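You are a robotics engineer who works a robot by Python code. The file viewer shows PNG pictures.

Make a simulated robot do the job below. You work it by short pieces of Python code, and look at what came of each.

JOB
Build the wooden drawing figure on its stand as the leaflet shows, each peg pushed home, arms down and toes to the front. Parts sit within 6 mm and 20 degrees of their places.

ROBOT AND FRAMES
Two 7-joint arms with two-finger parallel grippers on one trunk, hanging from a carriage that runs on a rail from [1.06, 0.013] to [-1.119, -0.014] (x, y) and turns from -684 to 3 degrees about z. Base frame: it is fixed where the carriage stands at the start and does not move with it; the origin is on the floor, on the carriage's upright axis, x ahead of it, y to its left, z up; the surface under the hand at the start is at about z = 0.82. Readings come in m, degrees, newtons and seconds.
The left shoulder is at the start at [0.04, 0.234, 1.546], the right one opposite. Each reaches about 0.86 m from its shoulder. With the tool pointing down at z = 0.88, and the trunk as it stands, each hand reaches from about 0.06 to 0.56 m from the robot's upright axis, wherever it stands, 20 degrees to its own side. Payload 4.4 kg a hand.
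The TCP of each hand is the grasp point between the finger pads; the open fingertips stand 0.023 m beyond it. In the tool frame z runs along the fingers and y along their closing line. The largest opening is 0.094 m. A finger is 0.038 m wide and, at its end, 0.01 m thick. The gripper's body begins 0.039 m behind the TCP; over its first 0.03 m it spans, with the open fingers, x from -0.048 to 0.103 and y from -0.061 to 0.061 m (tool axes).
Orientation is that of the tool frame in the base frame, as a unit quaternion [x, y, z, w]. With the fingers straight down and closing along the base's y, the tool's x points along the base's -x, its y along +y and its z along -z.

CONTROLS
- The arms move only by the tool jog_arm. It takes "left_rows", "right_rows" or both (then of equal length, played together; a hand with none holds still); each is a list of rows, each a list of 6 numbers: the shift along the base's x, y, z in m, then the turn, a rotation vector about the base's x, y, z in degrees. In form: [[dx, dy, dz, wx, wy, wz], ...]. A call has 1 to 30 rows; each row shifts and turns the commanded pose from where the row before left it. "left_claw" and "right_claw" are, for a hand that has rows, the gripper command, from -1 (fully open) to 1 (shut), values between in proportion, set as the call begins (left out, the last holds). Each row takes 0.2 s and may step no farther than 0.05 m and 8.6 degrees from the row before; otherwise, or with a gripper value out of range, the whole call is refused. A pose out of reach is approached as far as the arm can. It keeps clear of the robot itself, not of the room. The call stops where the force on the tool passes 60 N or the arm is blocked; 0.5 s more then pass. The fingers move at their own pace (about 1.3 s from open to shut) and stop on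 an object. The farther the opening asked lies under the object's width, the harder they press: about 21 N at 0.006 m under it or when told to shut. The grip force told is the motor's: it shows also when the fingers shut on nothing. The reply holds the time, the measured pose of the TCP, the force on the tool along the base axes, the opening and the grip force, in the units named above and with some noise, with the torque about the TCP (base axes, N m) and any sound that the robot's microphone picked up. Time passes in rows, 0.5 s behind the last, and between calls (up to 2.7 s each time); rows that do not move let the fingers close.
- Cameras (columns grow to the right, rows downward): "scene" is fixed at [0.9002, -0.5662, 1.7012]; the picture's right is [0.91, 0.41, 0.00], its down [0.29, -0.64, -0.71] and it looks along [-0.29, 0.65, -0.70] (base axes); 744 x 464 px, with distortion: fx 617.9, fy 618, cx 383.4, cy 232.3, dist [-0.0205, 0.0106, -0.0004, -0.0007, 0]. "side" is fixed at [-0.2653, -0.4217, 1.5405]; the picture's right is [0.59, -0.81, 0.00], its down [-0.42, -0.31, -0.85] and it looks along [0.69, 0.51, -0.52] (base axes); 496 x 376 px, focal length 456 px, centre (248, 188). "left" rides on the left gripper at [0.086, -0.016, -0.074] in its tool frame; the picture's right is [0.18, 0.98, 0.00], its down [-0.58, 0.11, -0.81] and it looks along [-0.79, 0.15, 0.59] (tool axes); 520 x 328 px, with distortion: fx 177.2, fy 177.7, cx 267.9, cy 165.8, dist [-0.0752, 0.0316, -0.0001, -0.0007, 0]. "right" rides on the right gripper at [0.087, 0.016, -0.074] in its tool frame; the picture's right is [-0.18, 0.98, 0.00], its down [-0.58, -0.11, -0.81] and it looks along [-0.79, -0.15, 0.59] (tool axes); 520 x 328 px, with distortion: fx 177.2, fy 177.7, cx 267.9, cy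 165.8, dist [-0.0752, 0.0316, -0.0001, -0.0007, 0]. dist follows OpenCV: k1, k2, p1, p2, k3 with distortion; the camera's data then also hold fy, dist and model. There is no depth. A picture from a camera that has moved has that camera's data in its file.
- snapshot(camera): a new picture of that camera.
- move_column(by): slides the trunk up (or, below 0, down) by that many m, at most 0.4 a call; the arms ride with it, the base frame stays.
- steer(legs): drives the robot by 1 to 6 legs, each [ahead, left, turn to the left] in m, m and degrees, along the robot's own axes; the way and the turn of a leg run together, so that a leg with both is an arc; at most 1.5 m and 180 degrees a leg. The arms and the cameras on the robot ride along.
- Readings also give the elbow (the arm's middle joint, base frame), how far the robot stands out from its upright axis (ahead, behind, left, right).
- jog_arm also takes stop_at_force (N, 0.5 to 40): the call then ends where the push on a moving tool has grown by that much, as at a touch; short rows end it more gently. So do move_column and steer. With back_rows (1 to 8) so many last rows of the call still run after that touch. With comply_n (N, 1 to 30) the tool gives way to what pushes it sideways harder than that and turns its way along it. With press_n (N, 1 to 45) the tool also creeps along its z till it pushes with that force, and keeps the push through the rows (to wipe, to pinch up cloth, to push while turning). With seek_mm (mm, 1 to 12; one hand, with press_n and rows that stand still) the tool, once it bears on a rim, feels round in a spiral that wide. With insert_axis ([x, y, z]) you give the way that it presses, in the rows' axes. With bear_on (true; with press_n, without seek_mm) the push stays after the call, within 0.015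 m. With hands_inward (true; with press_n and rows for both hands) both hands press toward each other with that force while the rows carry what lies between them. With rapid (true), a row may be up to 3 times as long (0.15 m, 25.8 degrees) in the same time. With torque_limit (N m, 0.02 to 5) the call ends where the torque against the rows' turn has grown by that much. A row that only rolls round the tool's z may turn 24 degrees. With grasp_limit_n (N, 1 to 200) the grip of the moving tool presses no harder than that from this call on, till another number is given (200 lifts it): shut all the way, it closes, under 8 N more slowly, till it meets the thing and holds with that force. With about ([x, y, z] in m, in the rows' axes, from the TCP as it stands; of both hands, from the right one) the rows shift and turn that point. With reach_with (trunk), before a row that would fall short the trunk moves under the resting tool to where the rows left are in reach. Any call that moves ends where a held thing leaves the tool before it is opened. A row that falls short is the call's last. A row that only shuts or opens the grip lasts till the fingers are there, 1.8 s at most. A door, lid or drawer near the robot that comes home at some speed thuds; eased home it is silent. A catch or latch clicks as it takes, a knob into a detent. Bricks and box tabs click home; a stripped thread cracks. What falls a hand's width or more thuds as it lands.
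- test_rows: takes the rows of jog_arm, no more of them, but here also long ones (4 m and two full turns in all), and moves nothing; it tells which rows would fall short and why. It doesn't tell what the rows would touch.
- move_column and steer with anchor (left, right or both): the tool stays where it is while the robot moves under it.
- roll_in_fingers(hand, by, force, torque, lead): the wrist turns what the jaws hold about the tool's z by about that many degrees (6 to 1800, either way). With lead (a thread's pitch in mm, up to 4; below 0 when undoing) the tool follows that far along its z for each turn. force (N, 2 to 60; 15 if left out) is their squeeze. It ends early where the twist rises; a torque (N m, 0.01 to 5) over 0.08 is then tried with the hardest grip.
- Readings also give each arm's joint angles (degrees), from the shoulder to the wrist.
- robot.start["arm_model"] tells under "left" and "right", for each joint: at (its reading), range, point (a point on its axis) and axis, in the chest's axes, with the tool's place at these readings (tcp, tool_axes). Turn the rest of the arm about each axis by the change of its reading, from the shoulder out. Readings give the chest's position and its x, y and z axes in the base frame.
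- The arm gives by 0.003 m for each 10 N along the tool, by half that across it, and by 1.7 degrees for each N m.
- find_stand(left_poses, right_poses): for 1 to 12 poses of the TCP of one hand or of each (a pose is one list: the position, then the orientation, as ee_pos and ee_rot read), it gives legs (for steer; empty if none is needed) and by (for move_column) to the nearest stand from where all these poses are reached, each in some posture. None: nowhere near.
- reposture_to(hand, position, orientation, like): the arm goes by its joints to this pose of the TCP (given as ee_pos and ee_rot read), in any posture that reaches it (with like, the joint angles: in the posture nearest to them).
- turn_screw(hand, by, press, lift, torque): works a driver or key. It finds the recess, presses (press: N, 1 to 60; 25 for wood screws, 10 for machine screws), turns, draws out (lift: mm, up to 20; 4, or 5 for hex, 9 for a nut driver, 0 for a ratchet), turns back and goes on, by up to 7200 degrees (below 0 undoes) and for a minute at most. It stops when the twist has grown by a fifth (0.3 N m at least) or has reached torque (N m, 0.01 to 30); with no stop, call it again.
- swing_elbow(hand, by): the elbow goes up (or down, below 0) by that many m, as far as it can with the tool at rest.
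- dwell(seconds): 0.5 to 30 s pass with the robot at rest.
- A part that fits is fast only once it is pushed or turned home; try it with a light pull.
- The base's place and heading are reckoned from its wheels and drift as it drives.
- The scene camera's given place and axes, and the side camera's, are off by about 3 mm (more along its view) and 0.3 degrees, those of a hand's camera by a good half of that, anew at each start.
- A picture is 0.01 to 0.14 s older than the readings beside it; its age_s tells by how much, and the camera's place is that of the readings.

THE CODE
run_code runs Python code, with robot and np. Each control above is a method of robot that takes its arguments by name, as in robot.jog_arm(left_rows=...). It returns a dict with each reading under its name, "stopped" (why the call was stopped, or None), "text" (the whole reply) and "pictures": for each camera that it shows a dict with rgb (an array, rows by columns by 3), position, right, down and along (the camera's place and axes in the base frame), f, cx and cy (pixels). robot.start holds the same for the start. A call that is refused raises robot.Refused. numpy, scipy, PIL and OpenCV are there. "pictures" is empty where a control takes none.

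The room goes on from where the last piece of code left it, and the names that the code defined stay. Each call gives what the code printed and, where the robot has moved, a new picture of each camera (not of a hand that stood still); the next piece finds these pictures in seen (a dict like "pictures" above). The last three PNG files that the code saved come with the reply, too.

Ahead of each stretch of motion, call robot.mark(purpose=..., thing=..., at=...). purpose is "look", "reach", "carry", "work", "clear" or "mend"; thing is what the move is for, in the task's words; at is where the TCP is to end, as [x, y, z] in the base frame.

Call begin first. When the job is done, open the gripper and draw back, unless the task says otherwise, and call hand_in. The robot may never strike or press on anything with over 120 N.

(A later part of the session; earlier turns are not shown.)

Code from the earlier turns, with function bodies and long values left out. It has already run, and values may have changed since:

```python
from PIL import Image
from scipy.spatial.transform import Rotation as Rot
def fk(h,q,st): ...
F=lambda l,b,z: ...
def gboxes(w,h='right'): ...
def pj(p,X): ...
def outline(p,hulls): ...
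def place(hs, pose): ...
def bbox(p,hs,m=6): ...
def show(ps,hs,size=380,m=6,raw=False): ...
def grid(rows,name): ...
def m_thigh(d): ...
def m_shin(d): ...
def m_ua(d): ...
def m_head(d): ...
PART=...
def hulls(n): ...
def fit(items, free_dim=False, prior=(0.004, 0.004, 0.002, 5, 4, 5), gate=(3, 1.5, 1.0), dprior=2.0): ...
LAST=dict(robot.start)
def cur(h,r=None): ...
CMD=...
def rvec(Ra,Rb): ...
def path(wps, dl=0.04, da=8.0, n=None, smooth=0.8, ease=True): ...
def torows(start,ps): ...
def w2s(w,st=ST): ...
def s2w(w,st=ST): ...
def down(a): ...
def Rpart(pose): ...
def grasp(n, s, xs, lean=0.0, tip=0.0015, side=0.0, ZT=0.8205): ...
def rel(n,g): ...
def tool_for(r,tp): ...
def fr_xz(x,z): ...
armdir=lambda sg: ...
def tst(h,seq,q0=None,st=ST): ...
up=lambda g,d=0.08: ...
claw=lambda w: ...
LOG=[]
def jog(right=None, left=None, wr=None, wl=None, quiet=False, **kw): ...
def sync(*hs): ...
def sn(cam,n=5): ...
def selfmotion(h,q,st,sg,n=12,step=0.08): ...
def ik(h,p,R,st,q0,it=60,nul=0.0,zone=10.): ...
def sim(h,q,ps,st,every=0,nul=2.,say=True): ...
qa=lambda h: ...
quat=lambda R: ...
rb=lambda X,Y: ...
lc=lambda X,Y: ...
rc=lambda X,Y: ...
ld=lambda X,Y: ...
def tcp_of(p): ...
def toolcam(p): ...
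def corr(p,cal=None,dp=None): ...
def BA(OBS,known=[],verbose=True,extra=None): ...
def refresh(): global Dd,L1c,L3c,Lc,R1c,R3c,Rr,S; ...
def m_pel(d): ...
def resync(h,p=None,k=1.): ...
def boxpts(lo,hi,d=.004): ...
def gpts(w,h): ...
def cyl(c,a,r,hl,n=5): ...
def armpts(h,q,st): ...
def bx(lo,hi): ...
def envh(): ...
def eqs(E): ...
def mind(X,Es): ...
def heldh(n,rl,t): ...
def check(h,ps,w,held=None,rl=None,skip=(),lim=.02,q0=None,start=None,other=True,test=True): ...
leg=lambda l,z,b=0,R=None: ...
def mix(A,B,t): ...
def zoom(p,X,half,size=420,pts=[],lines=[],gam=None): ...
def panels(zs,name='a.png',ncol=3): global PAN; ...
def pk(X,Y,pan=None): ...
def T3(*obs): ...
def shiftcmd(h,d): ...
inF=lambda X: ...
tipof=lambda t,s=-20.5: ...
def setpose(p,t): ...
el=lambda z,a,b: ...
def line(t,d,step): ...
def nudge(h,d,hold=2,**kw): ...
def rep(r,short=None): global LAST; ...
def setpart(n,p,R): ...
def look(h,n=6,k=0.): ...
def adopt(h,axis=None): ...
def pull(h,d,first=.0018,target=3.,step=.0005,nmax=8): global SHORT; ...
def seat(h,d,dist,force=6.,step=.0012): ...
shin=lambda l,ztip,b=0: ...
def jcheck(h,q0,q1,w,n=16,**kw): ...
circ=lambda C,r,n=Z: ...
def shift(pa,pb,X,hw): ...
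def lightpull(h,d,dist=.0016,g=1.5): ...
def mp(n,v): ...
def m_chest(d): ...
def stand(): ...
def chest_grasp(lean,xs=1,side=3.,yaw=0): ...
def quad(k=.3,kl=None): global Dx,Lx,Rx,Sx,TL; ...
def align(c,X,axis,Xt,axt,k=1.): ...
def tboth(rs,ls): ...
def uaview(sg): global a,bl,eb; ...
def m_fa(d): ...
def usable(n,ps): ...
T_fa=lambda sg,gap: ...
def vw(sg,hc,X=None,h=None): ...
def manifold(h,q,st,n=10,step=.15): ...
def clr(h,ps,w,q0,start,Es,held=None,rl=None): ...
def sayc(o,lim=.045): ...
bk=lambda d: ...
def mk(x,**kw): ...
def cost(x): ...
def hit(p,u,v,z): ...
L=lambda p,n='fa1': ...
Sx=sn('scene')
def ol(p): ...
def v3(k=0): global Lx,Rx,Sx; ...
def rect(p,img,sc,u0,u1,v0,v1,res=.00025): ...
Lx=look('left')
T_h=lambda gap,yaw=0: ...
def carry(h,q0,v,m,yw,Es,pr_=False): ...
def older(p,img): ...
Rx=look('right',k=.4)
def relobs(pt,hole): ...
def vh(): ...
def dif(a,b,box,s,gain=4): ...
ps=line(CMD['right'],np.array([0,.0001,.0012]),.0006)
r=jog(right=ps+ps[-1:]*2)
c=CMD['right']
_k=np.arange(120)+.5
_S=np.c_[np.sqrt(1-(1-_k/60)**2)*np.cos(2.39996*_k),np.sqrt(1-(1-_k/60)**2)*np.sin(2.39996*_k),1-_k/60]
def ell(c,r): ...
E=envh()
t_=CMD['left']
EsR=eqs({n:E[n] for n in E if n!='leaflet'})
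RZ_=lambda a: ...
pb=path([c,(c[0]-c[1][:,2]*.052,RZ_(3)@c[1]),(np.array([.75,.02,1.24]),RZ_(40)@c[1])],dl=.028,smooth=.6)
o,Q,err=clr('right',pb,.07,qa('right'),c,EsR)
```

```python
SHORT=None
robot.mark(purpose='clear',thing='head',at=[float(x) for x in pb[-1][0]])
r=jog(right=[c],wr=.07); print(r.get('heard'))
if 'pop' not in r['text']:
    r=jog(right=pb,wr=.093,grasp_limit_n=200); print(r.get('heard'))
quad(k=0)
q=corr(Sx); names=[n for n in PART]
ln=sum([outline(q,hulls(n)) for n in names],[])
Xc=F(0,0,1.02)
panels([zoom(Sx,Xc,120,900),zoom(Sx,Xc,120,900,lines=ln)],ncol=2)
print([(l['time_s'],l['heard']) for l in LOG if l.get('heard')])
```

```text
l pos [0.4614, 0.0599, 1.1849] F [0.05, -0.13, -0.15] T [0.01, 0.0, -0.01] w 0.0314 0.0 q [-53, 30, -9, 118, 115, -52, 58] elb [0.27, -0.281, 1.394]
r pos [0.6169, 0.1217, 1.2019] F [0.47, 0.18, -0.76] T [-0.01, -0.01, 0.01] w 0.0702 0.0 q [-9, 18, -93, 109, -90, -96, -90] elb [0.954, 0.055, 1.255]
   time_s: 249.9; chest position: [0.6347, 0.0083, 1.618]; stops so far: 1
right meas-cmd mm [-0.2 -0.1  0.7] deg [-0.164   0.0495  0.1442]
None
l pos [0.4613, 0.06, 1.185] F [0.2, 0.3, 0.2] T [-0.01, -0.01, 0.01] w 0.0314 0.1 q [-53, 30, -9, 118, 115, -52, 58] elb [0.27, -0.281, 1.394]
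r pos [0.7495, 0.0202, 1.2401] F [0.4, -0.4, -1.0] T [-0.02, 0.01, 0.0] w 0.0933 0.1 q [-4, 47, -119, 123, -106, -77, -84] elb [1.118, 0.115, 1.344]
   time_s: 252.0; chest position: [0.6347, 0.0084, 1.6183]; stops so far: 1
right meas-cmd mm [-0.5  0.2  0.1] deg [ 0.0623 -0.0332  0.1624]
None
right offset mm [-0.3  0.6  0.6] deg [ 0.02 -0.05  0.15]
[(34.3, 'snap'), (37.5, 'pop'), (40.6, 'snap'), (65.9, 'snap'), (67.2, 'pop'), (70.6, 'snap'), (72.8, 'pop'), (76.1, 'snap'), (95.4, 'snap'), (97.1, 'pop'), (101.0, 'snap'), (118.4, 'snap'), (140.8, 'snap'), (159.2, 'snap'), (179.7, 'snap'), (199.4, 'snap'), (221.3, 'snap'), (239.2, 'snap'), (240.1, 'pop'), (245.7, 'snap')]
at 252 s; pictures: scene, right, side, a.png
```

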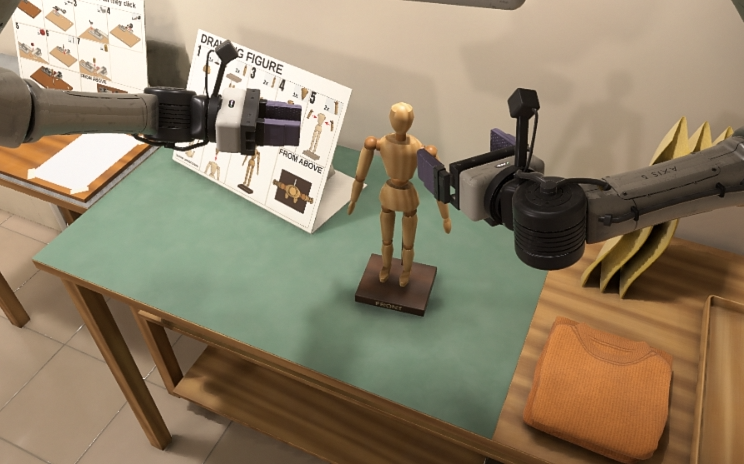

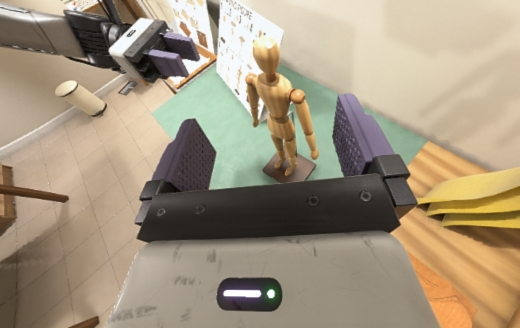

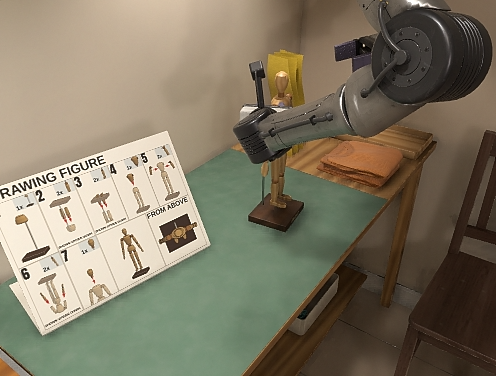

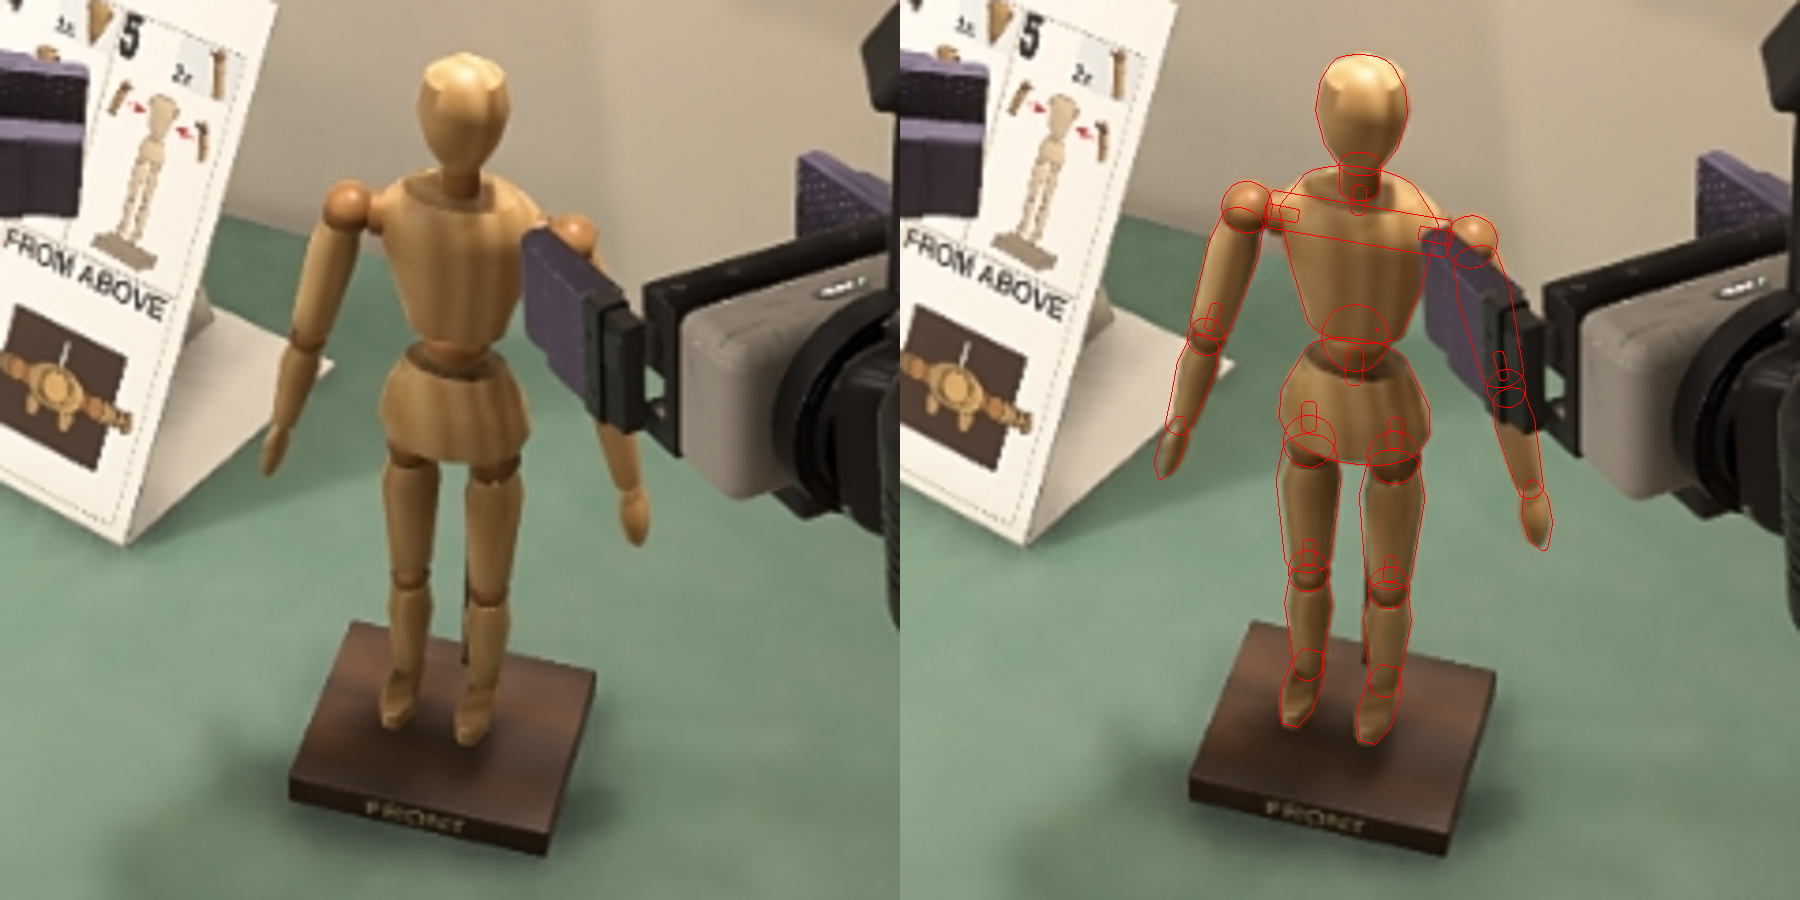

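```python
panels([zoom(Rx,F(0,0,1.09),85,800),zoom(Lx,F(0,0,1.09),95,800)],ncol=2)
s0=robot.start['pictures']['scene']['rgb'].astype('f4'); s1=Sx['f32']; g0=s0.mean(2); g1=s1.mean(2)*s0.mean()/s1.mean()
Image.fromarray(np.clip(np.dstack([g0,g1,g1]),0,255).astype('u1')).resize((1488,928)).save('b.png')
Pf=np.vstack([np.vstack(hulls(n)) for n in PART])
from scipy.spatial import cKDTree
for h in('left','right'):
    t=cur(h); f,b=gpts(LAST[h+'_grip_width'],h); print(h,cKDTree(Pf).query(np.vstack([f,b])@t[1].T+t[0])[0].min())
```

```text
left 0.09884533322527894
right 0.13620773335727024
at 252 s; pictures: a.png, b.png
```

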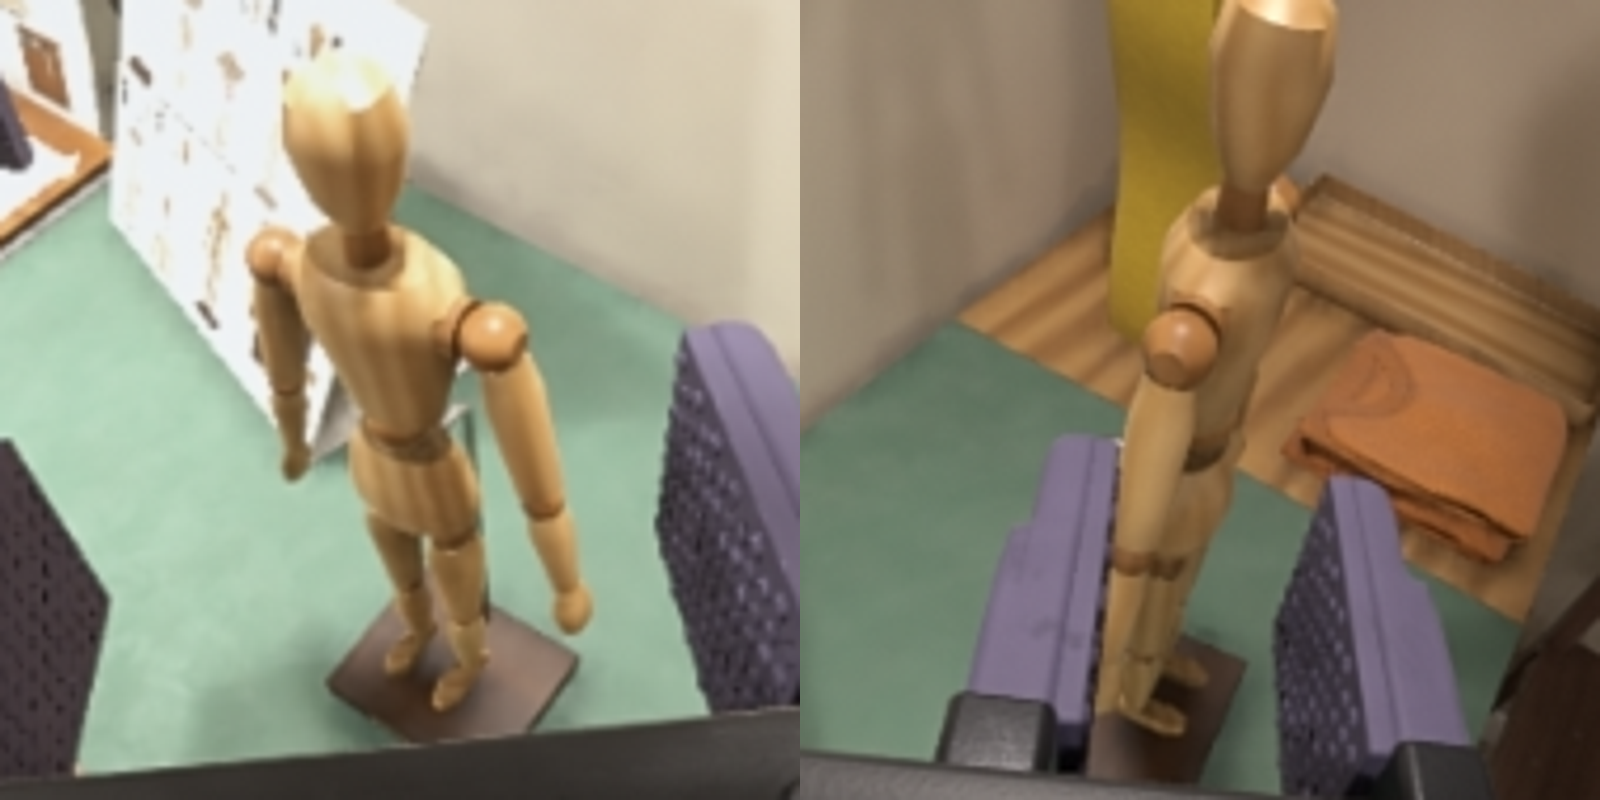

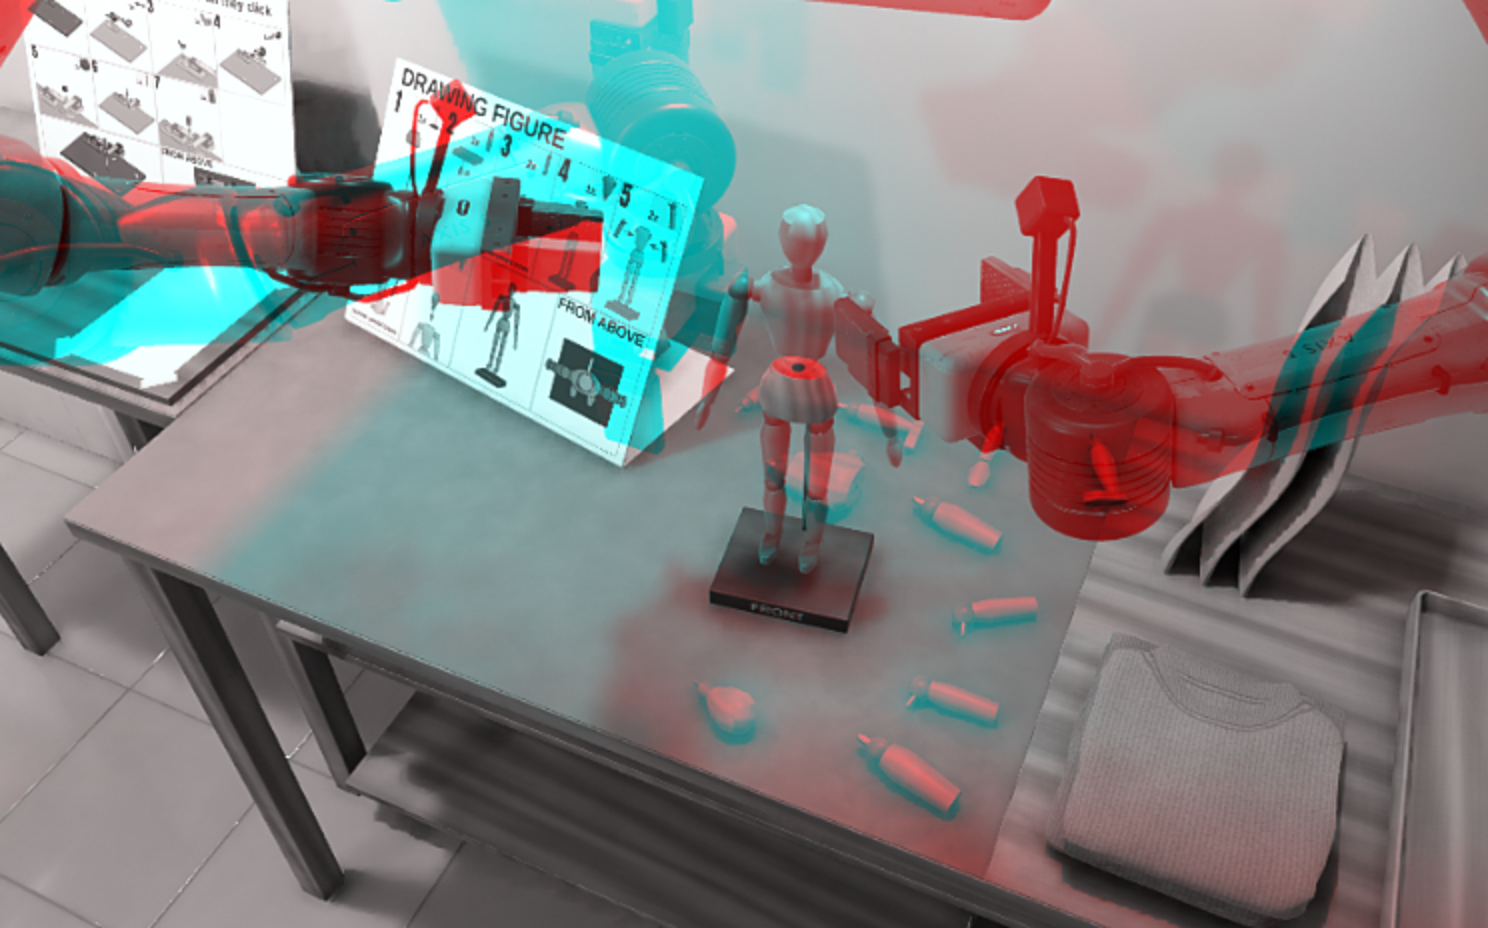

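Request:
hand_in()

```text
Handed in.
```

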